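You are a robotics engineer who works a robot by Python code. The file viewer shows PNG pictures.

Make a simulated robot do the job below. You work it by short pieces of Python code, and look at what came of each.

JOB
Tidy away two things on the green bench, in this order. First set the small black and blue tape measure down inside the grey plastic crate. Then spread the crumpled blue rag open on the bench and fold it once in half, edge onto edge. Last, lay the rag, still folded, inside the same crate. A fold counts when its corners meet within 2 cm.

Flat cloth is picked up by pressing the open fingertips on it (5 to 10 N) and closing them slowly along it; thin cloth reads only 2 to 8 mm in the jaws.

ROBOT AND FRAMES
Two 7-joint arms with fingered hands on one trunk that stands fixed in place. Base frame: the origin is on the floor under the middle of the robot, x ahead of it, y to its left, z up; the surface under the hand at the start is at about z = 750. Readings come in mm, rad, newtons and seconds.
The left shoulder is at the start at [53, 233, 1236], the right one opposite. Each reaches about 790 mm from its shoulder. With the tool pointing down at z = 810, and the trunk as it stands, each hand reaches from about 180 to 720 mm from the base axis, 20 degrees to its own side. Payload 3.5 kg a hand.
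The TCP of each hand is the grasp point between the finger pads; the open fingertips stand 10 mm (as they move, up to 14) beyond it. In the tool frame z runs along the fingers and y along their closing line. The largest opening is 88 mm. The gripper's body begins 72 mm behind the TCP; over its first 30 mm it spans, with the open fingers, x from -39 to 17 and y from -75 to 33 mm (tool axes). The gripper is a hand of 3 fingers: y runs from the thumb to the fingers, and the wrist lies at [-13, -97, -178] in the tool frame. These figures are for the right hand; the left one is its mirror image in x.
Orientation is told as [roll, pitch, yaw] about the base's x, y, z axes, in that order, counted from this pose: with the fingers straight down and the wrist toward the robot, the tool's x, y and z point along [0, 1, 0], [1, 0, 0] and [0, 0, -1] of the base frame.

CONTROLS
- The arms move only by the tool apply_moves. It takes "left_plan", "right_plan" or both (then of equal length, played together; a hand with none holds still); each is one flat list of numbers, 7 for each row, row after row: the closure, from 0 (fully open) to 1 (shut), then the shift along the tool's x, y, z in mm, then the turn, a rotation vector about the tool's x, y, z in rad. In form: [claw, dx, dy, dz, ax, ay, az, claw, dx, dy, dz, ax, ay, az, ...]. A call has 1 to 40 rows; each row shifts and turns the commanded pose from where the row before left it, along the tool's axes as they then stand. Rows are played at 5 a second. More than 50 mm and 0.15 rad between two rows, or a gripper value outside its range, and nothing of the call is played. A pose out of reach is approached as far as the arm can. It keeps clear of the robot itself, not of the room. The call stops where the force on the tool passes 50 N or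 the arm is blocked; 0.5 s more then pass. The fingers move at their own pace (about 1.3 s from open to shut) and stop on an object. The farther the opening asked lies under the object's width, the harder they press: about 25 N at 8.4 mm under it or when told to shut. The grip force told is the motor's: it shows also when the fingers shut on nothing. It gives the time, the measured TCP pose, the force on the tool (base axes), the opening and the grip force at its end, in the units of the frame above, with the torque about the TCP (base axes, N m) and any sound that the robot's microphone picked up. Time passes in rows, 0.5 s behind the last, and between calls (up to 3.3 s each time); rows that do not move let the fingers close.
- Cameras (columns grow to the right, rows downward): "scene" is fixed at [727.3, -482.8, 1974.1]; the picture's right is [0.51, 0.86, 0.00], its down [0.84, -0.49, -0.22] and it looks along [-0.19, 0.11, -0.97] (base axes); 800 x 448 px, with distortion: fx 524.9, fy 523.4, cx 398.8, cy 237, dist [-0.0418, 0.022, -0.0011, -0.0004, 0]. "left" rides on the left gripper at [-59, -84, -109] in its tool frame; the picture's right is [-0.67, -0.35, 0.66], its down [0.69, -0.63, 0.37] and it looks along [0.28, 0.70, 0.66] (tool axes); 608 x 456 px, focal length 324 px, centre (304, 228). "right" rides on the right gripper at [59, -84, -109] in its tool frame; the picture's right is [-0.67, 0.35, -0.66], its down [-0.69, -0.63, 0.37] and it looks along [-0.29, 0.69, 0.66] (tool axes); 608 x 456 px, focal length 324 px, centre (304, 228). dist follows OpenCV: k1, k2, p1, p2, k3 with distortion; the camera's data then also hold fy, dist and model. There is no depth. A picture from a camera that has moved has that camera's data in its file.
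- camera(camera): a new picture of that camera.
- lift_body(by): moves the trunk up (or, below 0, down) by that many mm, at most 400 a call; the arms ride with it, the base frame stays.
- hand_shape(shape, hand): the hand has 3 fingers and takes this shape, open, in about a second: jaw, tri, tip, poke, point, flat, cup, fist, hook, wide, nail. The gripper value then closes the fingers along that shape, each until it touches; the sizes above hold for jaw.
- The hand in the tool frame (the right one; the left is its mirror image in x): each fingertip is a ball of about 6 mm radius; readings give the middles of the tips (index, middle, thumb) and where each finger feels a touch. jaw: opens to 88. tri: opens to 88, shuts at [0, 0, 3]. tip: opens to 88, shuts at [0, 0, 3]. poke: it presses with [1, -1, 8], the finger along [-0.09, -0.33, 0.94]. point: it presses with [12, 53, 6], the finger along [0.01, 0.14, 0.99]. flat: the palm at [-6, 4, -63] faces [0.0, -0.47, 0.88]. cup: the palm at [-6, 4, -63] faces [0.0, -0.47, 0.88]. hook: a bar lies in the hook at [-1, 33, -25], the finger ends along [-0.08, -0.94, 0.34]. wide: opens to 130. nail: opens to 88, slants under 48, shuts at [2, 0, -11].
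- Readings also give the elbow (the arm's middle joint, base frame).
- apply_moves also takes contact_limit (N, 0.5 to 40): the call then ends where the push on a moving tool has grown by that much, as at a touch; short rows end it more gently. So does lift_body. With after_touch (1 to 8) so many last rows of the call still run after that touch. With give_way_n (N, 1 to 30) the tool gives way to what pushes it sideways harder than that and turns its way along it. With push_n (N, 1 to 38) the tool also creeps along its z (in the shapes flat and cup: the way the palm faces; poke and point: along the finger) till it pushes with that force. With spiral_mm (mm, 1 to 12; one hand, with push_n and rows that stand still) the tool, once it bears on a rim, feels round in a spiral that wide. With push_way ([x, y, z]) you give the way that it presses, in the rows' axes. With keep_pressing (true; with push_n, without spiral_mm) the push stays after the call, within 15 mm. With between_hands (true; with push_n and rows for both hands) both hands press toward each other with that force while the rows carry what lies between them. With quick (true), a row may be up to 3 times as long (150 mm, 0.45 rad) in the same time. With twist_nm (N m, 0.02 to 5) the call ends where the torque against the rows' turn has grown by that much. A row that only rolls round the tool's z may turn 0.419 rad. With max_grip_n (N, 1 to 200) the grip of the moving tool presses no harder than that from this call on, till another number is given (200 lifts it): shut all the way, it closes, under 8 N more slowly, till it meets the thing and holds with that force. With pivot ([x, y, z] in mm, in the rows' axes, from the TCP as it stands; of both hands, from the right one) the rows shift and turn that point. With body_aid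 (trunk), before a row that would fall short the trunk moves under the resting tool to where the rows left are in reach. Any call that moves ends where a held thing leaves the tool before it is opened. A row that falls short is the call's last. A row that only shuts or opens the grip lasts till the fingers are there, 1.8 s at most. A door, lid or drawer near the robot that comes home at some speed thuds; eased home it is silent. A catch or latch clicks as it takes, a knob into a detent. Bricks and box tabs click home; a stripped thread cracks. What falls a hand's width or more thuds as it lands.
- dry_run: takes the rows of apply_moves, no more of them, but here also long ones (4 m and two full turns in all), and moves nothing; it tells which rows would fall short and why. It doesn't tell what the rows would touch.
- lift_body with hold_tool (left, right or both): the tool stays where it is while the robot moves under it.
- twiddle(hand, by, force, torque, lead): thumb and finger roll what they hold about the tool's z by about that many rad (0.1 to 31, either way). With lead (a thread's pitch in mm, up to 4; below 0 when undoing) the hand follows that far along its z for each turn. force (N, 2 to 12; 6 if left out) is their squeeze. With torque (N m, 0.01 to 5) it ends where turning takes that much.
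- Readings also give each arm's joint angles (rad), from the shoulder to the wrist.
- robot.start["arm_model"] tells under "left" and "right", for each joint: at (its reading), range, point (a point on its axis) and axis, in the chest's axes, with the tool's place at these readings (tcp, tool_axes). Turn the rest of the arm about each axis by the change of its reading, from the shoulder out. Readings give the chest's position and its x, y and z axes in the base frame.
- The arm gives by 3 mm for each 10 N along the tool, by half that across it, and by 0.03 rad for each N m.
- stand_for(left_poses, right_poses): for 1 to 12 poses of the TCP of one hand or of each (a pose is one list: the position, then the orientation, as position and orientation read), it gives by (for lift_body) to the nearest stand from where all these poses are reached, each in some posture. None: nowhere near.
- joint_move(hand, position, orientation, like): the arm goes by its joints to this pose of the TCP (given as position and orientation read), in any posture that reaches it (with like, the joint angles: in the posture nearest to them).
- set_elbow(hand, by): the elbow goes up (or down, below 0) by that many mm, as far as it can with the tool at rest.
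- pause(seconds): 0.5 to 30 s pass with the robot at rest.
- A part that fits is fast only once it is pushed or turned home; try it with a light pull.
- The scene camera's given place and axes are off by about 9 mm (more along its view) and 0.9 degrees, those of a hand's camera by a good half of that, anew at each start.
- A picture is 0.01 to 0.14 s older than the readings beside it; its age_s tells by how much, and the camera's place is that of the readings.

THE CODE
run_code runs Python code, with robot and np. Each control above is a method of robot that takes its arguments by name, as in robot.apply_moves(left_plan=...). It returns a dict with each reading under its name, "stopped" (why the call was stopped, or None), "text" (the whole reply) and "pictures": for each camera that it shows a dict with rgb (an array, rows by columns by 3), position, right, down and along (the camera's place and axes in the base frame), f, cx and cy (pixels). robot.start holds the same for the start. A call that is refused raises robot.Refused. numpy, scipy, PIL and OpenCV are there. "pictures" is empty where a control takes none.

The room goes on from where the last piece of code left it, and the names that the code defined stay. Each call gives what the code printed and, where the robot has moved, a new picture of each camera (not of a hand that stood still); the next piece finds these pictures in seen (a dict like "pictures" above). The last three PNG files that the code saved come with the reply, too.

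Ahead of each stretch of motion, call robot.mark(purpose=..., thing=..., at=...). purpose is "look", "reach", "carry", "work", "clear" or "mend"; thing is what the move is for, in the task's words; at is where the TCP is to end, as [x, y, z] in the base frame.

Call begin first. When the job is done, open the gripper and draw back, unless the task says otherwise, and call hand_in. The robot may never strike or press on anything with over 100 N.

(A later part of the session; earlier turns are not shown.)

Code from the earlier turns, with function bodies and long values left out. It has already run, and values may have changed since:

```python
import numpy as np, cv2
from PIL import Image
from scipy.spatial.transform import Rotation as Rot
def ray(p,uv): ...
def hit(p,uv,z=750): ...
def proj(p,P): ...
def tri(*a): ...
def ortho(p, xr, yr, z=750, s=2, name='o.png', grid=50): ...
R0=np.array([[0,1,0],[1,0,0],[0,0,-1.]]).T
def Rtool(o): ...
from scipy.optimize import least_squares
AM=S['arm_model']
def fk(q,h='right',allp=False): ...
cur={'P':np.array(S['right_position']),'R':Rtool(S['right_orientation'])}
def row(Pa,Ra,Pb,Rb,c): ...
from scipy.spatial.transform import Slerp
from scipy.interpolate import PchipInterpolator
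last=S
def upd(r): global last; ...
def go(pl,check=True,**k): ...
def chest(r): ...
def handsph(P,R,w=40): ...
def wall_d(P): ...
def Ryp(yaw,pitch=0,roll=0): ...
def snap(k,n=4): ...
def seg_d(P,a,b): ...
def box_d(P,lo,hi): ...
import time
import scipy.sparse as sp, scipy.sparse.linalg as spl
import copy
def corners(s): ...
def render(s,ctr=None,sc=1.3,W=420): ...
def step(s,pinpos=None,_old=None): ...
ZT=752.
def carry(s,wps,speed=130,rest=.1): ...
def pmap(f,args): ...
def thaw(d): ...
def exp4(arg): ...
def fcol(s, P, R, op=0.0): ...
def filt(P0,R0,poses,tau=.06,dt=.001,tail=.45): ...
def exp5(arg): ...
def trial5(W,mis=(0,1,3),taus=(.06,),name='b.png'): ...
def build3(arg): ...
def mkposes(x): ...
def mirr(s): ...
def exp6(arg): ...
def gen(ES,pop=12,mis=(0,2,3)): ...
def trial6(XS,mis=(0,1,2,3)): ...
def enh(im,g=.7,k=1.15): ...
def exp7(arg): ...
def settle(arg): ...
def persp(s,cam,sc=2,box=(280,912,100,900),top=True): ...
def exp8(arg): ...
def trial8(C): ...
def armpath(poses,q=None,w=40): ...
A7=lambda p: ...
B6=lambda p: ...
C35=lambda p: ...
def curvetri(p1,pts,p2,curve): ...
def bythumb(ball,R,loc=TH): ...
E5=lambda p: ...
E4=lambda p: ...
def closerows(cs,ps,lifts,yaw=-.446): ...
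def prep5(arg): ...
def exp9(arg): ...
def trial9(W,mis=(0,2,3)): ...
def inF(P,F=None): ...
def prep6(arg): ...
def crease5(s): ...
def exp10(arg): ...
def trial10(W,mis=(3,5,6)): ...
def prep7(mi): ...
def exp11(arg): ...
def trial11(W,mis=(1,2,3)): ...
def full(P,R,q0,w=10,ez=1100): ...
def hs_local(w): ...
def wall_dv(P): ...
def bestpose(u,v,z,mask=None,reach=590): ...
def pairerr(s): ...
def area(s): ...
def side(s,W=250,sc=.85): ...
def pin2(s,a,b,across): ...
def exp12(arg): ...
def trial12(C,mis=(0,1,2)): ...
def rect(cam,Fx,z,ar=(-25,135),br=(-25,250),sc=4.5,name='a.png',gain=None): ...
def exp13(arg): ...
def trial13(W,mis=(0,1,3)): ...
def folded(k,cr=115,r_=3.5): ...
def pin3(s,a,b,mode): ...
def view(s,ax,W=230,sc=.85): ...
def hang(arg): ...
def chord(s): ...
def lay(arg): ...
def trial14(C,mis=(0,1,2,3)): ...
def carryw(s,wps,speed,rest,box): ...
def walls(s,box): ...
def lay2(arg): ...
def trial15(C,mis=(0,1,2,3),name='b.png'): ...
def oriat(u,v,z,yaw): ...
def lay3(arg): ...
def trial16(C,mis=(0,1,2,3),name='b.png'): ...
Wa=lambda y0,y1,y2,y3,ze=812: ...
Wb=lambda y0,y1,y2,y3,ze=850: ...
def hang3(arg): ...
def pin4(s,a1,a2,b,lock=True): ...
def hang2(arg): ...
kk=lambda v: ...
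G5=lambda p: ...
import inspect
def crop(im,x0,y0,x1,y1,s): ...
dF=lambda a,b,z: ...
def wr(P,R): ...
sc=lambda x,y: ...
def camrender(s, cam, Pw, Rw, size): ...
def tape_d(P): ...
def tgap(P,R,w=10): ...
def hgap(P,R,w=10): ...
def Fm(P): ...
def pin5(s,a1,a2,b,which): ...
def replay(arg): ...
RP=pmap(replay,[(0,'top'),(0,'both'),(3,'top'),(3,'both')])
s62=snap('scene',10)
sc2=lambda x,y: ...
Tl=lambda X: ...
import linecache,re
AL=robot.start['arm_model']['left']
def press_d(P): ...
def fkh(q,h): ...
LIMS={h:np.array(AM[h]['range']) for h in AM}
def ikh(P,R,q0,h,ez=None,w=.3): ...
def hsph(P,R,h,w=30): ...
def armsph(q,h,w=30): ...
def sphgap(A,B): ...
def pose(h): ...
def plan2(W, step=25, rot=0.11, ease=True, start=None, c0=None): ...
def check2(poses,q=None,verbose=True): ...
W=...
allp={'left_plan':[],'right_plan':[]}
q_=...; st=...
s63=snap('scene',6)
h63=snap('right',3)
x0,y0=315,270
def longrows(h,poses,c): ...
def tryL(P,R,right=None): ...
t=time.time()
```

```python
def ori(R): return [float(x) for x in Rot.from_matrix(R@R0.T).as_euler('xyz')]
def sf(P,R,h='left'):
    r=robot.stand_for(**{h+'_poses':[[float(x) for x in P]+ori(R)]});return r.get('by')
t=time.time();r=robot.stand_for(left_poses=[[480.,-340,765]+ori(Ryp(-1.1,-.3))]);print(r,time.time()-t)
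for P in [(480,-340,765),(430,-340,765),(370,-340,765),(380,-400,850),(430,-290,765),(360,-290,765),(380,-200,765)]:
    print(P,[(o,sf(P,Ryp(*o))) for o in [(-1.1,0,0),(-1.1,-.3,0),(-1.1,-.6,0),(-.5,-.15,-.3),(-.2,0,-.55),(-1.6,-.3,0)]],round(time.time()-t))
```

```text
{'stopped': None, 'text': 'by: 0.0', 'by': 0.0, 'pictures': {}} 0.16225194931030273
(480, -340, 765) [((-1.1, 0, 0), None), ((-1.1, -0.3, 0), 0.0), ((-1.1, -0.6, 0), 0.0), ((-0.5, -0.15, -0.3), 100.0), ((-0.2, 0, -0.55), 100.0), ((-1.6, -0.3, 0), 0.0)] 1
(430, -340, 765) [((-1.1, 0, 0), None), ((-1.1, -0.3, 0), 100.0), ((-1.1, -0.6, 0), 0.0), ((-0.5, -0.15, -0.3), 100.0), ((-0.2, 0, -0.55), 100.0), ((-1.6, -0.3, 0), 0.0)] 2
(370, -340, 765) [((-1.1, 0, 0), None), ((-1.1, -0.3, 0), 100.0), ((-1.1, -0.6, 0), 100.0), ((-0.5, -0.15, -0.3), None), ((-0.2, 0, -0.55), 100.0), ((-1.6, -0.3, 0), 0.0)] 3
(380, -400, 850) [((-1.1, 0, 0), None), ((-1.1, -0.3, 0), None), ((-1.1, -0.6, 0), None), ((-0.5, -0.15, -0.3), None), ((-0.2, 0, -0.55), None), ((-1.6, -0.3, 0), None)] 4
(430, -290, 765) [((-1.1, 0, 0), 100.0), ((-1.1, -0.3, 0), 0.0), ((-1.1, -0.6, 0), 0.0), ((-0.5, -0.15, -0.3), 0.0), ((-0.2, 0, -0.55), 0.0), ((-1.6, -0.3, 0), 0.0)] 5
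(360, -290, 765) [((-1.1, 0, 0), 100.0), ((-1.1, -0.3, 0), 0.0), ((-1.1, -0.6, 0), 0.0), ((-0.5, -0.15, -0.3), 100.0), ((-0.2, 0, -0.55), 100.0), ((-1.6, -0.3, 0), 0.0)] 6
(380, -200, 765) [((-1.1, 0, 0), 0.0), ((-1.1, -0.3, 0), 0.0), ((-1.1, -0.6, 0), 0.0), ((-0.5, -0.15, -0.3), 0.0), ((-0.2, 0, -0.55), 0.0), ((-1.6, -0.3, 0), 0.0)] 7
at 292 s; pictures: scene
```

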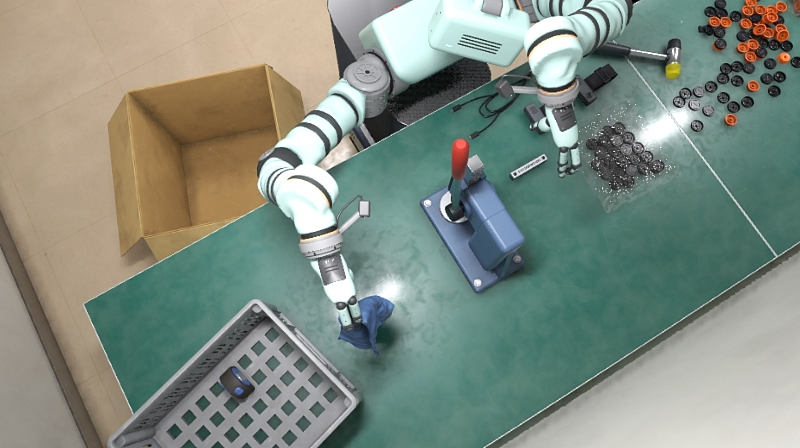

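```python
OS=[(-1.1,0,0),(-.8,0,0),(-.8,0,-.2),(-.5,0,-.3),(-.8,-.2,-.2),(-1.1,-.3,0),(-1.4,-.2,0),(-.8,-.4,-.2),(-1.3,-.6,0)]
def pg(P,R): return round(min(press_d(p)-r for p,r in hsph(np.array(P,float),R,'left')))
print(OS)
for P in [(420,-295,762),(400,-280,762),(460,-295,768),(440,-280,768),(349,-312,845),(349,-285,845),(325,-280,845),(475,-293,965),(450,-280,965),(400,-290,965),(400,-290,900)]:
    print(P,[(sf(P,Ryp(*o)),pg(P,Ryp(*o))) for o in OS])
```

```text
[(-1.1, 0, 0), (-0.8, 0, 0), (-0.8, 0, -0.2), (-0.5, 0, -0.3), (-0.8, -0.2, -0.2), (-1.1, -0.3, 0), (-1.4, -0.2, 0), (-0.8, -0.4, -0.2), (-1.3, -0.6, 0)]
(420, -295, 762) [(100.0, 30), (100.0, 38), (0.0, 33), (0.0, 33), (0.0, 31), (0.0, 28), (0.0, 17), (0.0, 28), (0.0, 9)]
(400, -280, 762) [(0.0, 41), (100.0, 41), (0.0, 37), (0.0, 27), (0.0, 36), (0.0, 42), (0.0, 32), (0.0, 34), (0.0, 27)]
(460, -295, 768) [(100.0, 4), (100.0, 22), (0.0, 0), (0.0, 9), (0.0, 7), (0.0, 6), (0.0, -21), (0.0, 3), (0.0, -14)]
(440, -280, 768) [(0.0, 7), (100.0, 15), (0.0, 10), (0.0, 16), (0.0, 9), (0.0, 4), (0.0, -5), (0.0, 10), (0.0, -4)]
(349, -312, 845) [(100.0, 111), (None, 109), (100.0, 105), (200.0, 104), (100.0, 112), (100.0, 114), (100.0, 91), (100.0, 114), (0.0, 101)]
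(349, -285, 845) [(100.0, 98), (100.0, 93), (100.0, 93), (100.0, 89), (100.0, 96), (100.0, 102), (0.0, 86), (100.0, 98), (0.0, 99)]
(325, -280, 845) [(100.0, 114), (100.0, 108), (100.0, 108), (100.0, 104), (100.0, 110), (100.0, 117), (100.0, 109), (100.0, 113), (100.0, 119)]
(475, -293, 965) [(None, 0), (None, 17), (100.0, -10), (100.0, -1), (100.0, -8), (100.0, -9), (100.0, -36), (0.0, -4), (0.0, -25)]
(450, -280, 965) [(100.0, 9), (200.0, 23), (100.0, 1), (100.0, 9), (100.0, 8), (100.0, 9), (100.0, -13), (0.0, 20), (0.0, 0)]
(400, -290, 965) [(200.0, 56), (200.0, 71), (100.0, 50), (100.0, 60), (100.0, 59), (100.0, 60), (100.0, 37), (100.0, 70), (0.0, 50)]
(400, -290, 900) [(100.0, 56), (100.0, 71), (100.0, 50), (100.0, 60), (100.0, 59), (100.0, 60), (0.0, 37), (100.0, 70), (0.0, 50)]
at 292 s; pictures: scene
```

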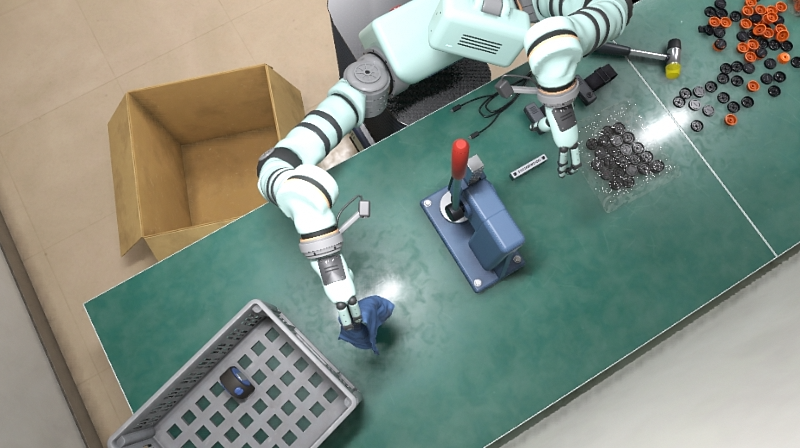

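```python
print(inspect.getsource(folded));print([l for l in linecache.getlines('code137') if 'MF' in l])
def setLg(s,Lg):
    N=s.N;I=np.arange(N*N).reshape(N,N);n=N*N
    def op(cols,w):
        m=cols[0].size;return sp.csr_matrix((np.concatenate([np.full(m,x) for x in w]),(np.tile(np.arange(m),len(w)),np.concatenate([c.ravel() for c in cols]))),shape=(m,n))
    Bx=op([I[:-2],I[1:-1],I[2:]],[1,-2,1]);By=op([I[:,:-2],I[:,1:-1],I[:,2:]],[1,-2,1]);Bt=op([I[:-1,:-1],I[1:,:-1],I[:-1,1:],I[1:,1:]],[1,-1,-1,1])
    s.Kb=(s.g*Lg**3/s.h**4)*(Bx.T@Bx+By.T@By+Bt.T@Bt);s.K=(s.Kb+s.D.T@sp.diags(s.k)@s.D).tocsr();s.fac()
def hold(s,n,damp=.985):
    for k in range(n):
        x=s.P-[0,0,ZT]+s.loc@s.R.T;x[:,2]=np.maximum(x[:,2],0);step(s,x);s.v*=damp
def rehang(arg):
    Lg,sh=arg;s=thaw(RP[2][2]);ne=2*s.N*(s.N-1);s.k[ne:]=1.2e6*sh;s.DtK=(s.D.T@sp.diags(s.k)).tocsr();setLg(s,Lg);s.P=s.P+[0,0,60];s.x=s.x+[0,0,60]
    carry(s,[(s.P+[0,0,5],Ryp(0,-.55))],15,.1);hold(s,700)
    X=((s.x+[0,0,ZT]-s.P)@Ryp(0,0)).reshape(s.N,s.N,3).round().astype(int)
    return (s,X[0,0].tolist(),X[0,-1].tolist(),X[-1,-1].tolist(),X[s.N//2,-1].tolist(),X[...,0].max())
AR=[(11,.02),(15,.02),(19,.02),(24,.02),(15,.2),(19,.2)]
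t=time.time();RH=pmap(rehang,AR);print(time.time()-t)
ims=[]
for a,o in zip(AR,RH):
    print(a,'B,C,D,cr1',o[1:]);s=thaw(o[0])
    big=dict(s63);big['cx']=(s63['cx']-315)*3.5;big['cy']=(s63['cy']-270)*3.5;big['f']=s63['f']*3.5
    if 'fy' in big: big['fy']=s63['fy']*3.5
    ims.append(np.vstack([camrender(s,big,cur['P'],cur['R'],(350,350)),camrender(s,h63,cur['P'],cur['R'],(456,608))[206:456,0:350]]))
real=np.vstack([np.array(Image.fromarray(enh(s63['rgb'][270:370,315:415])).resize((350,350),Image.BICUBIC)),enh(h63['rgb'])[206:456,0:350]])
Image.fromarray(np.vstack([np.hstack(ims[:3]+[real]),np.hstack(ims[3:]+[real])])).save('a.png')
```

```text
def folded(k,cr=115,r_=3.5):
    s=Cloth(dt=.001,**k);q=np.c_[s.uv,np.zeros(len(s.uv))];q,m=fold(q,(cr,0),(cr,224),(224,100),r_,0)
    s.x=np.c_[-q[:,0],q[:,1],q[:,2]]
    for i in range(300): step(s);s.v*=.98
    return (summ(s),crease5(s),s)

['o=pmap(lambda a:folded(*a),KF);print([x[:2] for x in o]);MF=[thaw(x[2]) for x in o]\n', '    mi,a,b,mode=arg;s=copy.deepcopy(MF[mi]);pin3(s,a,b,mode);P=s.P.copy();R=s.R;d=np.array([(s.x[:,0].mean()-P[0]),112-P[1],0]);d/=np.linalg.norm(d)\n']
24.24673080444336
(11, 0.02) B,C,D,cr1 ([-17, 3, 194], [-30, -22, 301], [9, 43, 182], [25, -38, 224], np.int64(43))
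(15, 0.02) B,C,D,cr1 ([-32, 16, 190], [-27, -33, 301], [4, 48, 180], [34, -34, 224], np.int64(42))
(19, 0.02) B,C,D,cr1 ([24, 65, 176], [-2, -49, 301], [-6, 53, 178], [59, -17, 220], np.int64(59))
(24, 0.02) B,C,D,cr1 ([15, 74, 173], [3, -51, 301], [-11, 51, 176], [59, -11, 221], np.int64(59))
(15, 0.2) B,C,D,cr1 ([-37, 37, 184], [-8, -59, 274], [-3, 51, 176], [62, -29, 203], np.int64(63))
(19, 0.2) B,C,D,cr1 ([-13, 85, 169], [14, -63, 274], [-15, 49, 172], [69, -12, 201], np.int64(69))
at 292 s; pictures: a.png
```

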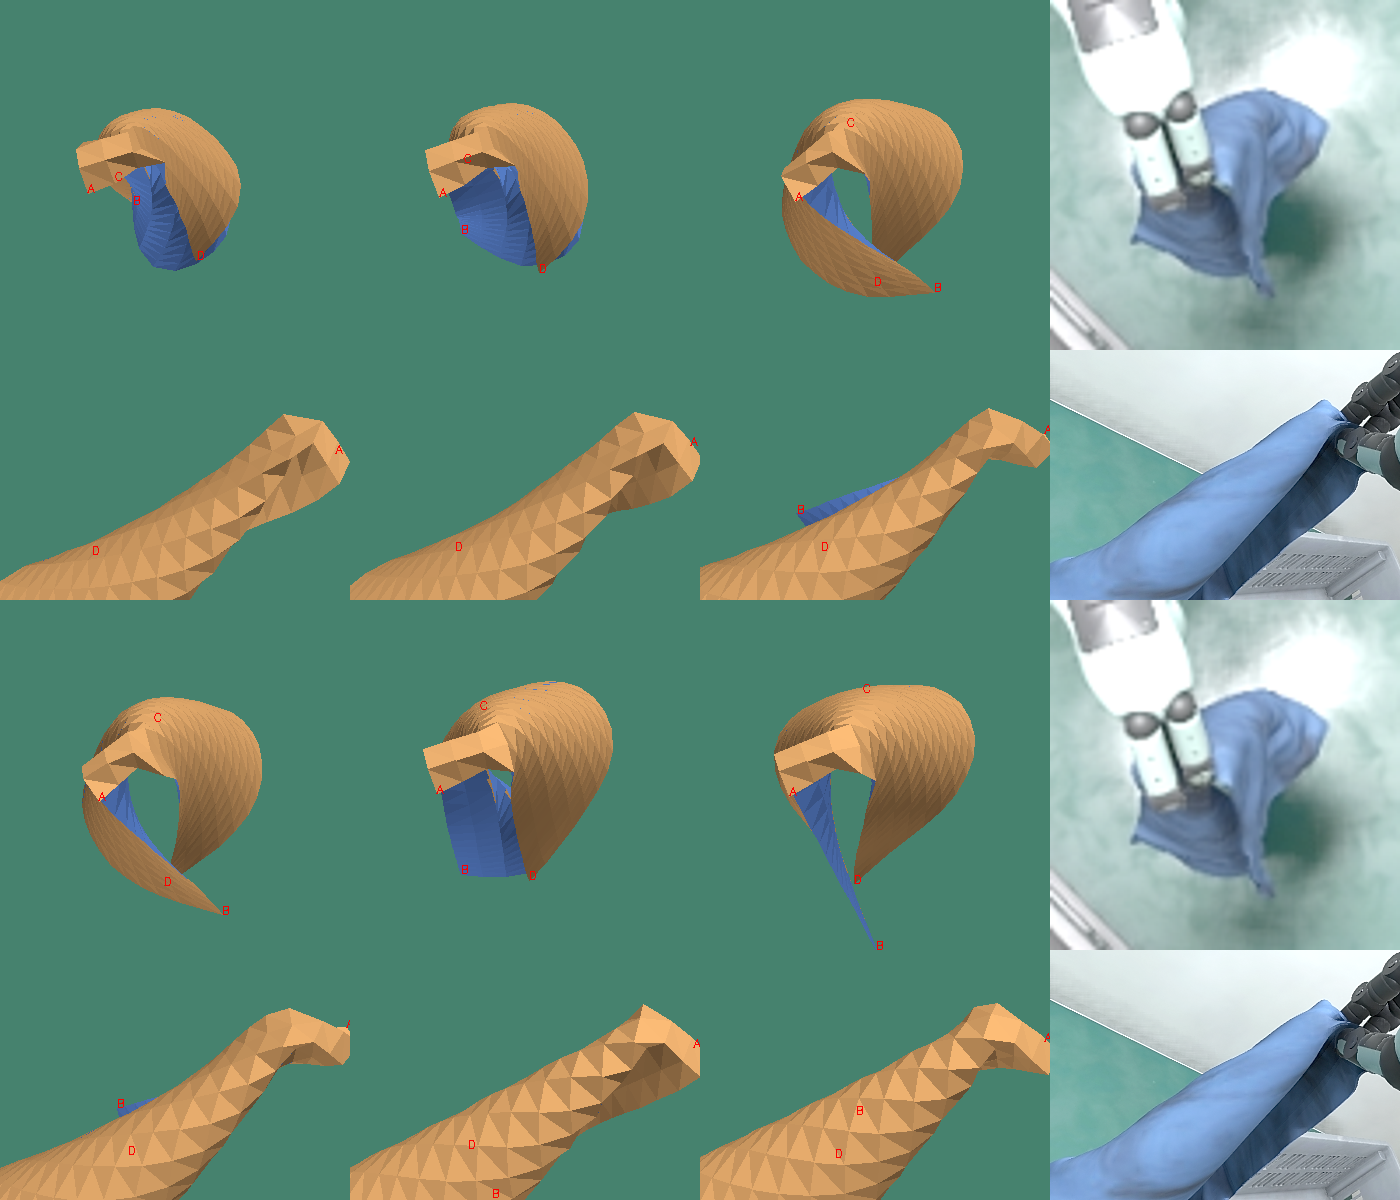

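```python
AR=[(15,.2),(13,.2),(15,.06),(14,.5)]
RH=pmap(rehang,AR);print([o[1:] for o in RH]);HO2=[o[0] for o in RH]
def placeh(d,P,yaw):
    s=thaw(d);Q=Rot.from_euler('z',yaw).as_matrix();c=s.P-[0,0,ZT];s.x=(s.x-c)@Q.T+np.array(P)-[0,0,ZT];s.v=s.v*0;s.R=Q@s.R;s.P=np.array(P,float);return s
def pic(s,ctr=(430,-370),sc=.75,W=290):
    im=render(s,ctr,sc,W);f=lambda x,y:(int(W/2-(y-ctr[1])*sc),int(W/2-(x-ctr[0])*sc))
    cv2.rectangle(im,f(437,-242),f(700,-95),(60,60,160),2);cv2.line(im,f(249,0),f(249,-700),(255,255,255),1)
    if s.pin is not None: cv2.circle(im,f(*s.P[:2]),4,(0,0,0),-1)
    return im
def layout(arg):
    mi,W=arg;s=placeh(HO2[mi],W[0][:3],W[0][3]);carry(s,[(np.array(w[:3],float),Ryp(w[3],w[4])) for w in W[1:]],170,.1);hold(s,200)
    c=corners(s);return (s,(c['D']+[0,0,0]).round().astype(int).tolist(),round(area(s)*117/225,2),pic(s))
def trialL(Ws,name='a.png'):
    t=time.time();o=pmap(layout,[(mi,W) for W in Ws for mi in range(4)]);print(time.time()-t)
    for i in range(len(Ws)): print(i,[x[1:3] for x in o[4*i:4*i+4]])
    Image.fromarray(np.vstack([np.hstack([x[3] for x in o[4*i:4*i+4]]) for i in range(len(Ws))])).save(name);return o
mk=lambda y0,y1,S=(400,-310),E=(440,-480),p=-.3:[(S[0],S[1],1060,y0,-.55),(S[0],S[1],1000,y0,p),(S[0]+(E[0]-S[0])*.15,S[1]+(E[1]-S[1])*.15,940,y0,p),(S[0]+(E[0]-S[0])*.6,S[1]+(E[1]-S[1])*.6,860,(y0+y1)/2,p/2),(E[0],E[1],790,y1,0)]
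LO=trialL([mk(-.8,-.4),mk(-.3,0),mk(.2,.2),mk(.7,.4),mk(-1.3,-.6)])
```

```text
[([-37, 37, 184], [-8, -59, 274], [-3, 51, 176], [62, -29, 203], np.int64(63)), ([-32, 29, 187], [-10, -52, 275], [-2, 48, 177], [64, -28, 202], np.int64(65)), ([-35, 28, 187], [-25, -46, 284], [5, 52, 178], [45, -37, 212], np.int64(50)), ([-33, 40, 184], [3, -57, 271], [-5, 49, 173], [70, -24, 199], np.int64(70))]
111.97635674476624
0 [([424, -398, 0], 0.48), ([437, -395, 0], 0.4), ([490, -297, 0], 0.47), ([542, -321, 0], 0.73)]
1 [([448, -372, 0], 0.41), ([468, -368, 0], 0.42), ([453, -293, 0], 0.46), ([503, -302, 0], 0.66)]
2 [([437, -289, 0], 0.38), ([451, -289, 0], 0.39), ([445, -299, 0], 0.42), ([474, -293, 0], 0.59)]
3 [([424, -300, 0], 0.38), ([435, -296, 0], 0.37), ([443, -321, 2], 0.41), ([437, -375, 0], 0.29)]
4 [([415, -386, 0], 0.49), ([423, -390, 0], 0.45), ([499, -357, 0], 0.45), ([539, -381, 0], 0.57)]
at 292 s; pictures: a.png
```

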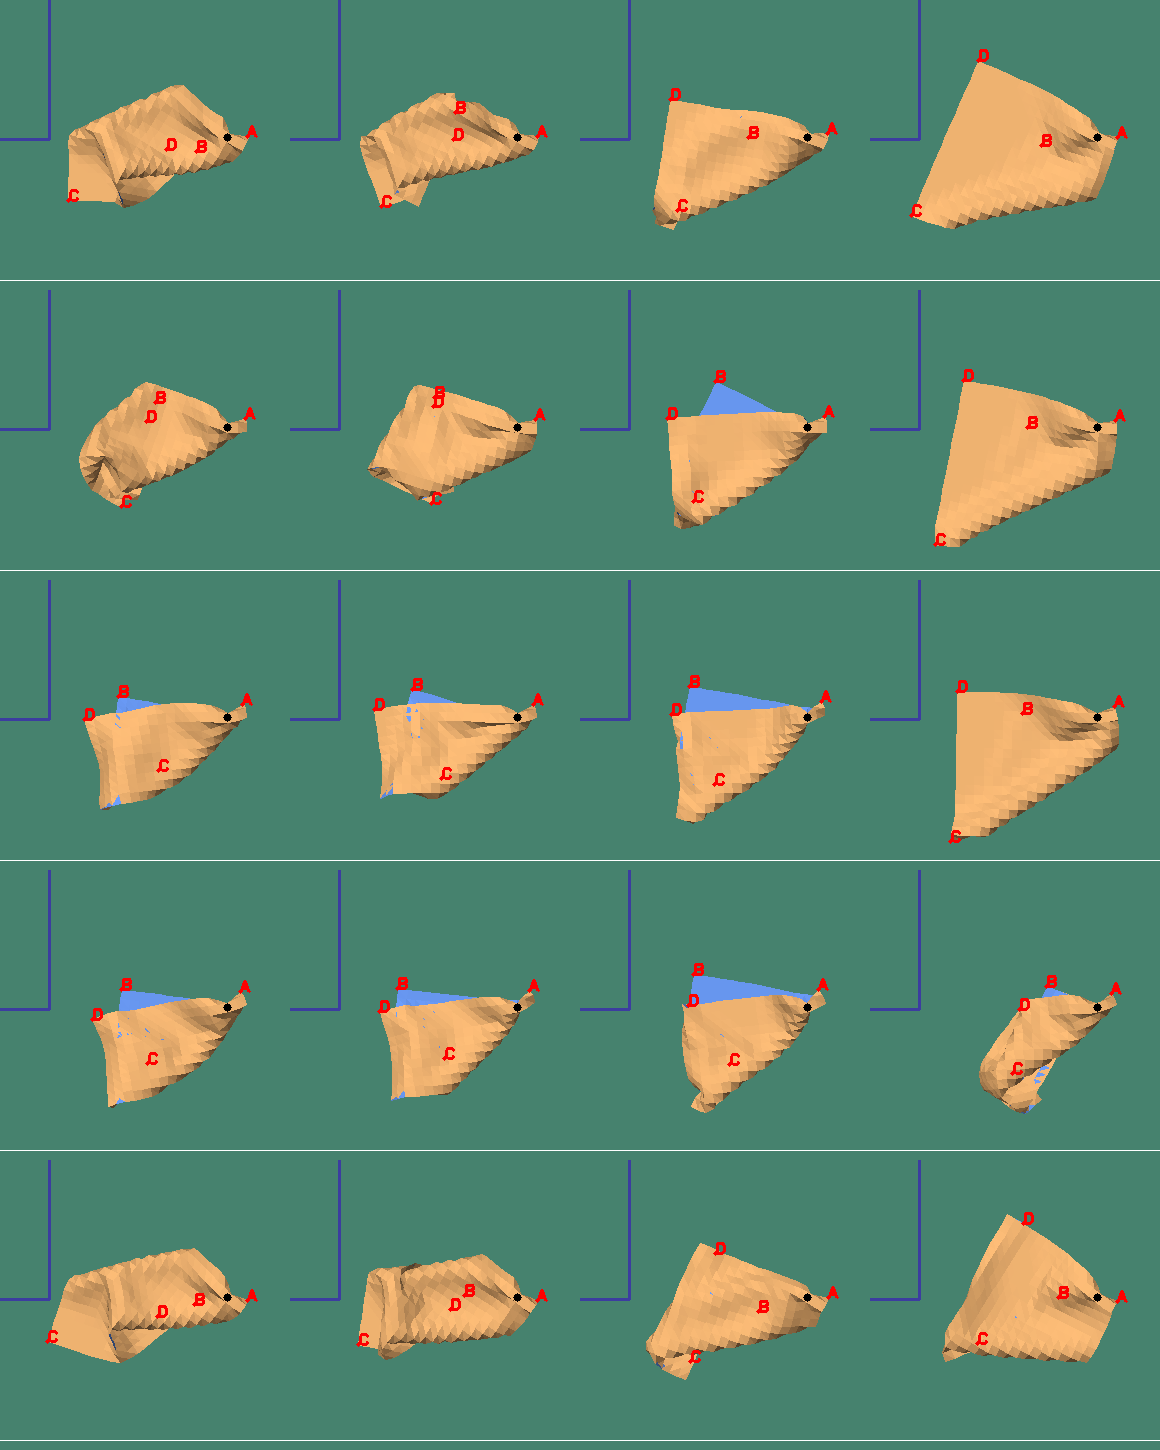

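```python
def hands_of(s): return s.hands
def pinpos(s,poses): 
    x=np.vstack([P-[0,0,ZT]+hd['loc']@R.T for hd,(P,R) in zip(s.hands,poses)]);x[:,2]=np.maximum(x[:,2],hd_floor);return x
hd_floor=0
def addleft(s,mode,R):
    N=s.N;h=s.h;I=np.arange(N*N).reshape(N,N);i0=N-1-2
    nodes=[I[i0,N-2-k] for k in range(4)] if mode=='l' else [I[N-2-k,N-3] for k in range(4)][::-1]   # thumb side first
    half=1.5*h;loc=np.array([(0,np.sign(d)*min(abs(d),4),2-(half-abs(d))*.93) for d in (np.arange(4)*h-half)])
    P=s.x[nodes].mean(0)+[0,0,ZT];P[2]=ZT+6
    s.hands=[dict(idx=list(s.pin[0]),loc=s.loc,P=s.P,R=s.R),dict(idx=nodes,loc=loc,P=P,R=R)]
    s.pin=(s.hands[0]['idx']+nodes,);s.fac();x0=s.x[s.pin[0]].copy();x1=pinpos(s,[(hd['P'],hd['R']) for hd in s.hands])
    for t in np.linspace(0,1,300):
        p=x0+(x1-x0)*t;p[:,2]=x0[:,2]+(x1[:,2]-x0[:,2])*np.sqrt(1-(1-t)**2);step(s,p)
def carry2(s,W,speed=130,rest=.1,damp=1.):
    Ps=[np.array([hd['P']]+[w[k][0] for w in W],float) for k,hd in enumerate(s.hands)];Rs=[Rot.from_matrix([hd['R']]+[w[k][1] for w in W]) for k,hd in enumerate(s.hands)]
    T=np.r_[0,np.cumsum(np.max([np.linalg.norm(np.diff(p,axis=0),axis=1) for p in Ps],0)+1e-2)];n=int(T[-1]/speed/s.dt)+2;t=np.r_[np.linspace(0,1,n),np.ones(int(rest/s.dt))];u=np.clip(T[-1]*(t-np.sin(2*np.pi*t)/(2*np.pi)*.7),0,T[-1])
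    PP=[PchipInterpolator(T,p)(u) for p in Ps];RR=[Slerp(T,r_)(u).as_matrix() for r_ in Rs]
    for i in range(len(u)):
        step(s,pinpos(s,[(PP[k][i],RR[k][i]) for k in range(2)]))
        if i>n: s.v*=damp
    for k,hd in enumerate(s.hands): hd['P'],hd['R']=PP[k][-1],RR[k][-1]
def sideimg(s,W=290,sc=.75):
    t=copy.copy(s);t.x=np.c_[s.x[:,2],-s.x[:,0],s.x[:,1]];return render(t,(130,-400),sc,W)
def frontimg(s,W=290,sc=.75):
    t=copy.copy(s);t.x=np.c_[s.x[:,2],s.x[:,1],-s.x[:,0]];return render(t,(130,-370),sc,W)
def HP(x,z,sep=165,yr=.15,yl=-1.,pl_=-.2,yL=-290,psi=.1): 
    L=np.array([x,yL,z],float);return [(L+sep*np.array([np.sin(psi),-np.cos(psi),0]),Ryp(yr,0)),(L,Ryp(yl,pl_))]
def lift2(arg):
    k,mode,sep=arg;s=thaw(LO[k][0]);addleft(s,mode,Ryp(-1.4 if mode=='l' else -.2,0));yl=-1.1 if mode=='l' else -.5
    carry2(s,[HP(415,830,sep-5,yl=yl),HP(420,900,sep,yl=yl),HP(430,985,sep,yl=yl)],150,.7,.99)
    c=corners(s);return (s,{k_:v.round().astype(int).tolist() for k_,v in c.items()},np.vstack([pic(s),frontimg(s),sideimg(s)]))
s=thaw(LO[8][0]);print(s.uv[s.pin[0]],s.h)
t=time.time();L2=pmap(lift2,[(8,'l',166),(9,'l',166),(10,'l',166),(11,'l',166),(8,'x',170),(11,'x',170)]);print(time.time()-t)
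for o in L2: print(o[1])
Image.fromarray(np.hstack([o[2] for o in L2])).save('a.png')
```

```text
[[186.7  24.9]
 [199.1  24.9]
 [211.6  24.9]
 [224.   24.9]] 12.444444444444445
28.451170444488525
{'B': [442, -476, 44], 'C': [406, -255, 47], 'A': [463, -477, 234], 'D': [451, -276, 217]}
{'B': [441, -476, 44], 'C': [403, -256, 47], 'A': [462, -477, 233], 'D': [450, -275, 217]}
{'B': [454, -306, 150], 'C': [425, -238, 75], 'A': [468, -473, 234], 'D': [446, -271, 216]}
{'B': [443, -473, 44], 'C': [395, -254, 51], 'A': [462, -477, 233], 'D': [452, -278, 217]}
{'B': [442, -477, 43], 'C': [424, -254, 55], 'A': [463, -481, 234], 'D': [445, -270, 218]}
{'B': [443, -476, 44], 'C': [431, -253, 55], 'A': [462, -481, 233], 'D': [445, -270, 218]}
at 292 s; pictures: a.png
```

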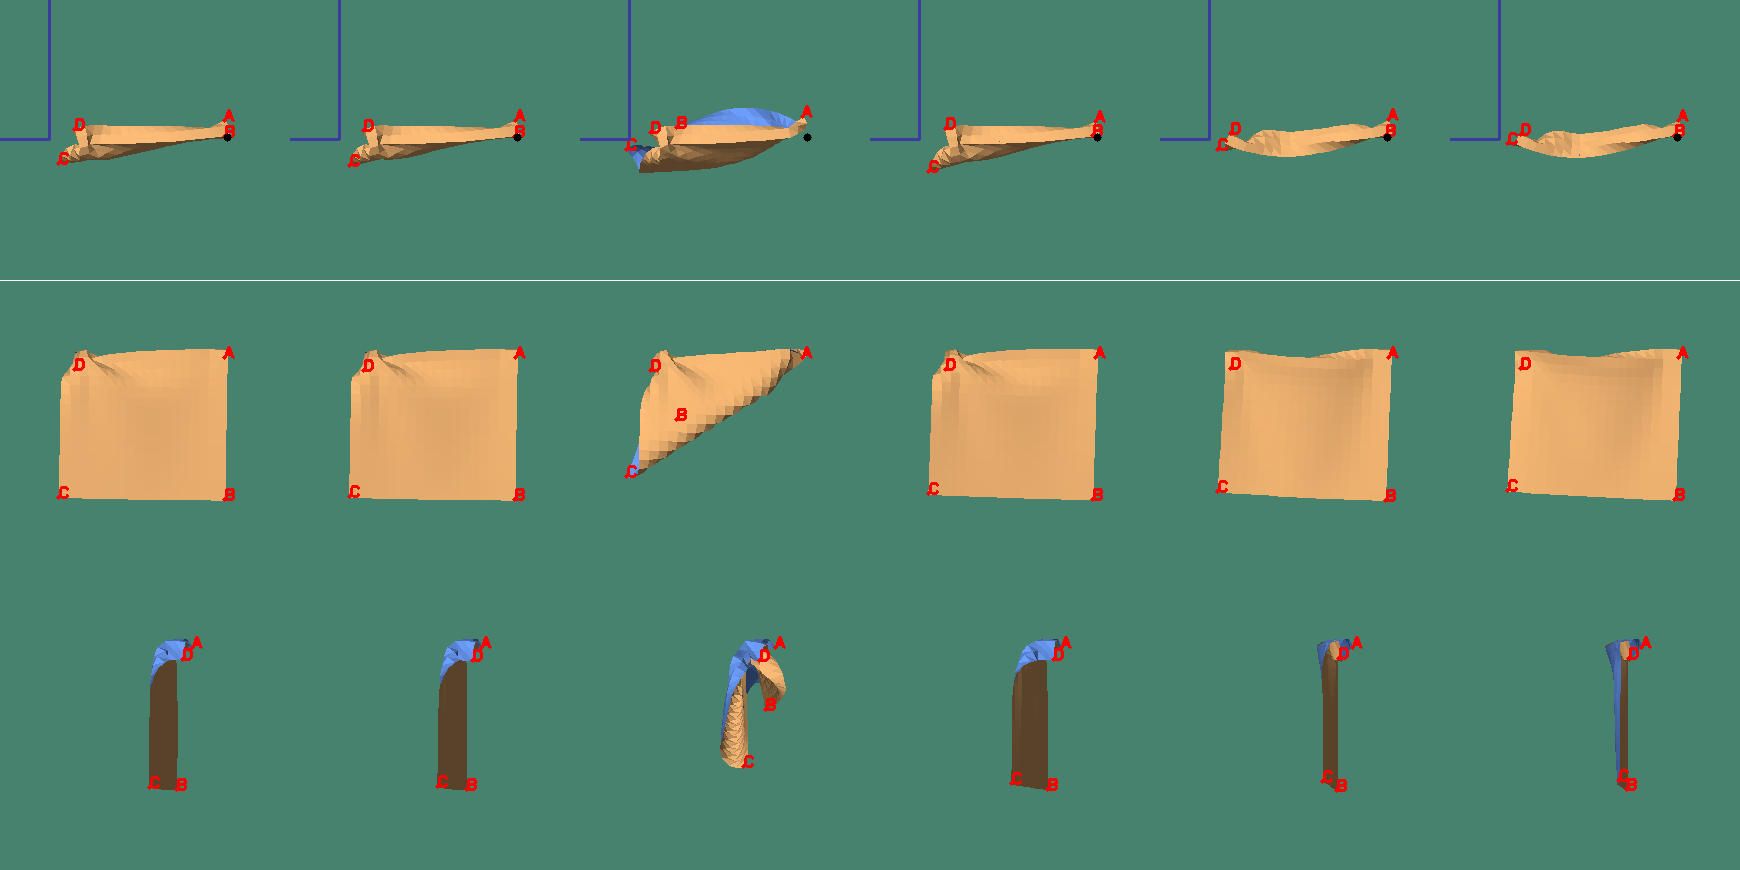

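```python
def release2(s,n=500):
    s.pin=None;s.fac()
    for k in range(n):
        step(s)
        if k<60: s.v*=.96
def sfold(arg):
    k,W,spd=arg;s=thaw(L2[k][0]);s.v*=0;mode='l' if k<4 else 'x';yl=-1.1 if mode=='l' else -.5;sep=166 if mode=='l' else 170
    carry2(s,[HP(x,z,sep,yl=yl) for x,z in W],spd,.2);im1=pic(s,(380,-370),.9,260);sd=copy.copy(s);sd.x=np.c_[s.x[:,2],-s.x[:,0],s.x[:,1]];im0=render(sd,(0,-380),1.3,260)[80:150]
    release2(s);c=corners(s)
    return (s,(c['B']-c['A']).round().astype(int).tolist(),(c['C']-c['D']).round().astype(int).tolist(),c['B'][:2].round().astype(int).tolist(),c['C'][:2].round().astype(int).tolist(),np.vstack([im0,pic(s,(380,-370),.9,260)[30:230]]))
def trialS(Ws,ks=(0,3,4,5),spd=150):
    t=time.time();o=pmap(sfold,[(k,W,spd) for W in Ws for k in ks]);n=len(ks);print(time.time()-t)
    for i in range(len(Ws)): print(Ws[i]);[print('   ',x[1:5]) for x in o[n*i:n*i+n]]
    Image.fromarray(np.vstack([np.hstack([x[5] for x in o[n*i:n*i+n]]) for i in range(len(Ws))])).save('a.png');return o
SF=trialS([[(436,946),(380,900),(315,850),(345,825),(410,768)],[(436,946),(370,900),(305,845),(350,835),(405,768)],[(436,946),(390,910),(325,865),(360,830),(410,768)],[(436,946),(380,895),(315,830),(350,815),(400,768)]])
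```

```text
80.1703553199768
[(436, 946), (380, 900), (315, 850), (345, 825), (410, 768)]
    ([-26, 7, 0], [-46, 3, 0], [438, -465], [383, -248])
    ([-53, 5, 0], [-94, -4, 0], [410, -466], [339, -253])
    ([-23, 9, 0], [-46, 8, 0], [436, -476], [411, -253])
    ([-39, 6, 0], [-57, 5, 0], [422, -478], [400, -255])
[(436, 946), (370, 900), (305, 845), (350, 835), (405, 768)]
    ([-24, -4, 0], [-21, -3, 0], [442, -471], [401, -251])
    ([-28, 9, 0], [-58, 1, 0], [437, -460], [369, -246])
    ([-39, 7, 0], [-59, 6, 0], [430, -474], [404, -252])
    ([-49, -2, 0], [-49, -2, 0], [418, -484], [407, -261])
[(436, 946), (390, 910), (325, 865), (360, 830), (410, 768)]
    ([-35, 8, 0], [-65, 2, 0], [428, -463], [369, -247])
    ([-73, -12, 0], [-73, -12, 0], [393, -481], [358, -260])
    ([-32, 12, 0], [-62, 10, 0], [429, -472], [399, -250])
    ([-49, -1, 0], [-49, -1, 0], [413, -486], [408, -262])
[(436, 946), (380, 895), (315, 830), (350, 815), (400, 768)]
    ([0, 9, 0], [-19, 6, 0], [452, -463], [404, -244])
    ([-28, 7, 0], [-57, 1, 0], [427, -463], [362, -248])
    ([-1, 10, 0], [-2, 12, -2], [446, -473], [421, -251])
    ([-8, 7, 0], [-1, 8, -2], [445, -475], [423, -253])
at 292 s; pictures: a.png
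```

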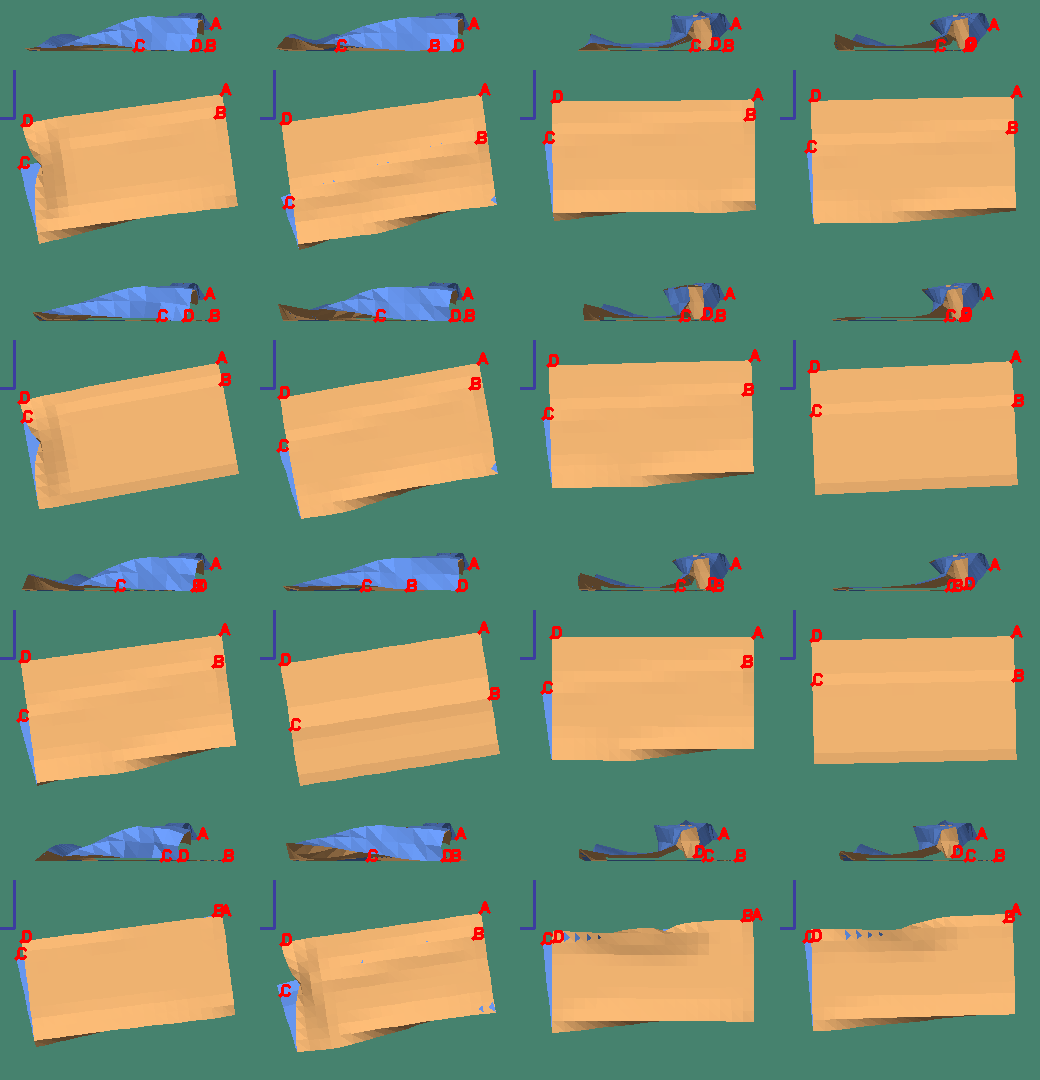

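```python
S_=np.array([388.,-315,1055]);RS=Ryp(.3,-.3)
W1=[dict(right=((520,-420,1110),Ryp(0,-.45),1)),dict(right=(S_,RS,1))]
pl1=plan2(W1,step=26,rot=.09);o,q1=check2(plan2.poses);st={'right':plan2.poses['right'][-1]}
W2=[dict(right=((388,-315,1000),RS,1)),dict(right=((393,-340,940),RS,1)),dict(right=((408,-414,860),Ryp(.28,-.15),1)),dict(right=((422,-480,795),Ryp(.25,0),1))]
pl2=plan2(W2,step=30,rot=.1,start=st);o,q2=check2(plan2.poses,q1)
print(robot.dry_run(right_plan=pl1['right_plan']+pl2['right_plan'])['text'])
```

```text
ik,Lpress,Robst,LR [(0, 77, 139, 246), (0, 77, 132, 236), (0, 77, 128, 227), (0, 77, 128, 221), (0, 77, 130, 217), (0, 77, 136, 214), (0, 77, 143, 213), (0, 77, 142, 214), (0, 77, 130, 216), (0, 77, 119, 219), (0, 77, 111, 215), (0, 77, 107, 206), (0, 77, 107, 198), (0, 77, 109, 195)] 
 elbows {'left': [384.0, 189.0, 1133.0], 'right': [119.0, -515.0, 987.0]} {'left': [2.85, 0.55, -1.22, 1.03, 2.44, -2.37, 1.97], 'right': [2.24, 2.27, -0.61, 2.15, 2.71, -1.75, 0.98]}
ik,Lpress,Robst,LR [(0, 77, 111, 203), (0, 77, 114, 219), (0, 77, 119, 238), (0, 77, 125, 264), (3, 77, 130, 286), (12, 77, 134, 305), (20, 77, 144, 323), (24, 77, 157, 338), (25, 77, 176, 359), (22, 77, 160, 360), (15, 77, 139, 361), (10, 77, 130, 362)] 
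 elbows {'left': [384.0, 189.0, 1133.0], 'right': [59.0, -497.0, 978.0]} {'left': [2.85, 0.55, -1.22, 1.03, 2.44, -2.37, 1.97], 'right': [2.03, 2.54, -1.57, 2.12, 2.31, -1.1, 0.01]}
every row is in reach
right fingertips at the last pose, as now bent (base frame): [[427.0, -471.0, 791.0], [431.0, -485.0, 792.0], [418.0, -478.0, 793.0]]
at 292 s; pictures: scene
```

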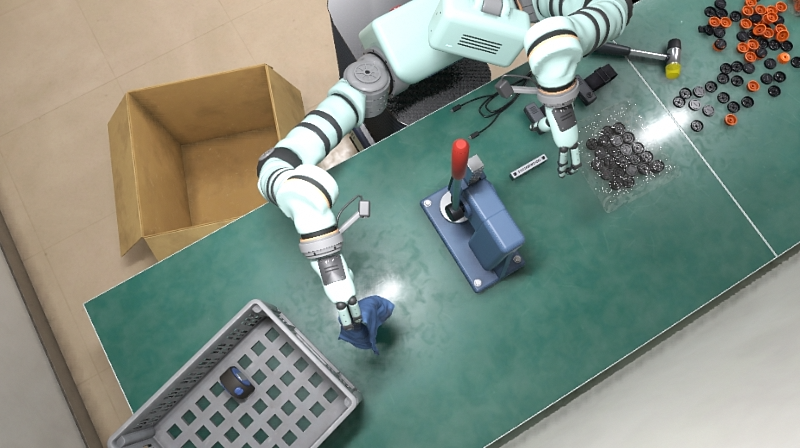

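```python
S_=np.array([398.,-318,1055]);RS=Ryp(.3,-.18)
pl1=plan2([dict(right=((525,-420,1110),Ryp(0,-.4),1)),dict(right=(S_,RS,1))],step=26,rot=.09);o,q1=check2(plan2.poses);st={'right':plan2.poses['right'][-1]}
W2=[dict(right=((398,-318,1000),RS,1)),dict(right=((402,-342,940),RS,1)),dict(right=((414,-414,860),Ryp(.28,-.1),1)),dict(right=((425,-480,795),Ryp(.25,0),1))]
pl2=plan2(W2,step=30,rot=.1,start=st);o,q2=check2(plan2.poses,q1)
robot.mark(purpose='mend',thing='blue rag',at=[425,-480,795])
r=go(pl1['right_plan']);print(last['right_joint angles'])
r=robot.pause(seconds=1.5);upd(r)
s64=snap('scene',4);h64=snap('right',2)
u_=proj(s64,cur['P'])[0];x0,y0=int(u_[0])-50,int(u_[1])-40
Image.fromarray(crop(s64['rgb'],x0,y0,x0+130,y0+130,8)).save('a.png')
```

```text
ik,Lpress,Robst,LR [(0, 77, 139, 246), (0, 77, 132, 235), (0, 77, 127, 227), (0, 77, 126, 220), (0, 77, 127, 215), (0, 77, 131, 211), (0, 77, 136, 209), (0, 77, 142, 207), (0, 77, 128, 207), (0, 77, 117, 209), (0, 77, 107, 211), (0, 77, 101, 205), (0, 77, 99, 197), (0, 77, 99, 193)] 
 elbows {'left': [384.0, 189.0, 1133.0], 'right': [161.0, -518.0, 999.0]} {'left': [2.85, 0.55, -1.22, 1.03, 2.44, -2.37, 1.97], 'right': [2.2, 2.13, -0.56, 2.07, 2.78, -1.98, 1.12]}
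ik,Lpress,Robst,LR [(0, 77, 101, 200), (0, 77, 104, 214), (0, 77, 108, 232), (0, 77, 118, 257), (0, 77, 124, 283), (0, 77, 135, 309), (6, 77, 146, 325), (13, 77, 159, 340), (16, 77, 177, 359), (15, 77, 160, 360), (11, 77, 139, 361), (8, 77, 130, 362)] 
 elbows {'left': [384.0, 189.0, 1133.0], 'right': [59.0, -496.0, 979.0]} {'left': [2.85, 0.55, -1.22, 1.03, 2.44, -2.37, 1.97], 'right': [2.02, 2.54, -1.57, 2.12, 2.31, -1.09, 0.0]}
t 294.9 stopped None P [397.8, -316.9, 1053.8] o [-0.004, -0.181, 0.301] F [-0.4, -0.5, -1.1] w 5.7 g 14.1 elbow [167.0, -520.2, 996.3]
   right joints allow a turn about the tool's z of: [0.349, -0.175]
[2.244, 2.089, -0.557, 2.058, 2.794, -2.047, 1.19]
at 298 s; pictures: scene, right, a.png
```

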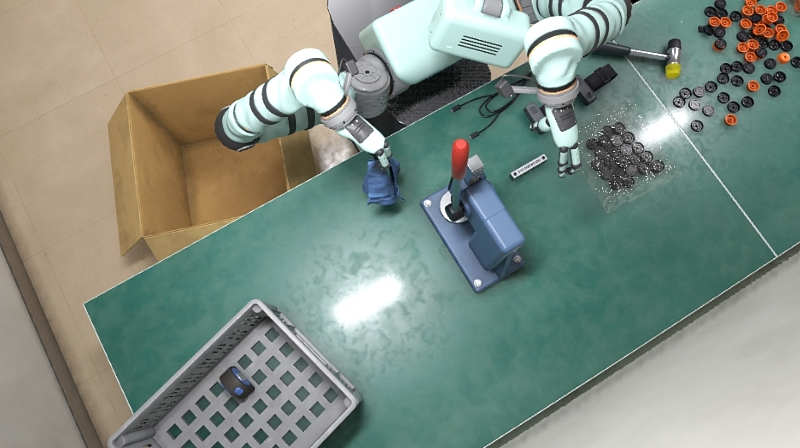

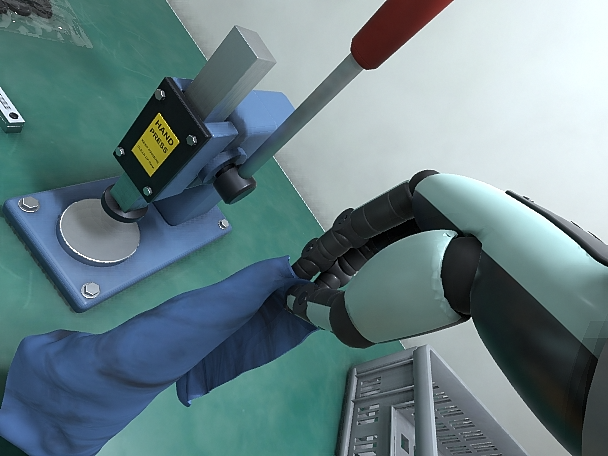

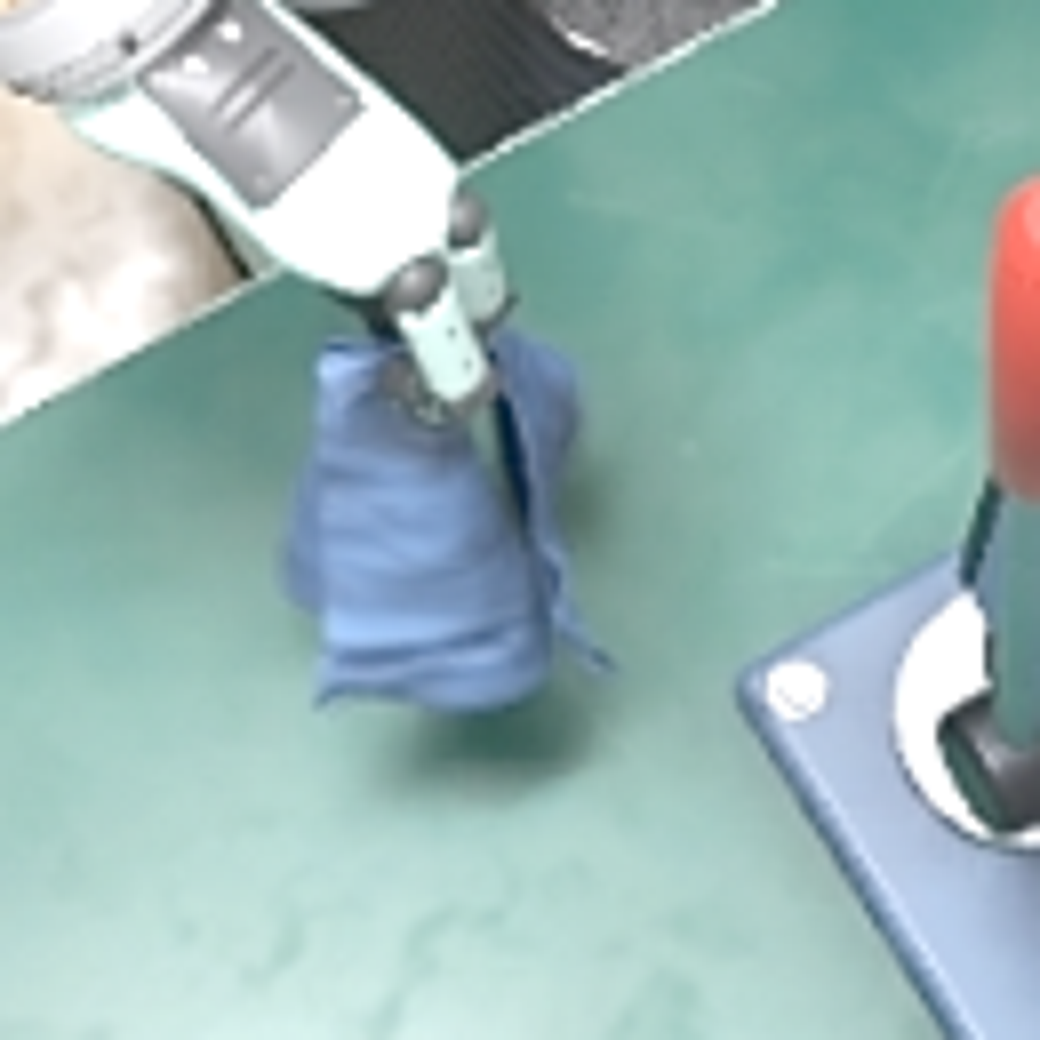

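```python
sc3=lambda x,y:(x0+x/8-.5,y0+y/8-.5)
Image.fromarray(enh(h64['rgb'])).resize((1216,912),Image.BICUBIC).save('b.png')
X,e=tri((s64,sc3(316,710)),(h64,(188,406)));print('B',X.round(),e)
for z in (850,870,890): X=hit(s64,sc3(612,670),z);print('D',X.round(),proj(h64,X).round(),np.linalg.norm(X-cur['P']).round())
for z in (780,820,860): print('left',hit(s64,sc3(578,410),z).round(),'right',hit(s64,sc3(283,570),z).round())
# press: ram top corners and front plate, from this hand picture and the scene
for nm,a,b in (('ram top',(475,162),(255,45)),):
    X,e=tri((s64,a),(h64,b));print(nm,X.round(),e)
for p in [(165,77),(212,137),(150,203),(114,152)]:
    o_,v_=ray(h64,p);print(p,[(o_+v_*(x-o_[0])/v_[0]).round().tolist() for x in (460,470,480)])
```

```text
B [ 418. -363.  878.] [1.5, 1.5]
D [ 441. -284.  850.] [[140. 322.]] 211.0
D [ 446. -287.  870.] [[157. 315.]] 192.0
D [ 452. -291.  890.] [[175. 307.]] 174.0
left [ 348. -238.  780.] right [ 347. -340.  780.]
left [ 360. -246.  820.] right [ 359. -345.  820.]
left [ 373. -254.  860.] right [ 372. -350.  860.]
ram top [ 500. -171. 1066.] [1.2, 1.2]
(165, 77) [[460.0, -160.0, 1016.0], [470.0, -153.0, 1009.0], [480.0, -145.0, 1001.0]]
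(212, 137) [[460.0, -211.0, 1020.0], [470.0, -206.0, 1012.0], [480.0, -202.0, 1005.0]]
(150, 203) [[460.0, -209.0, 931.0], [470.0, -205.0, 919.0], [480.0, -200.0, 907.0]]
(114, 152) [[460.0, -159.0, 932.0], [470.0, -152.0, 919.0], [480.0, -145.0, 907.0]]
at 298 s; pictures: b.png
```

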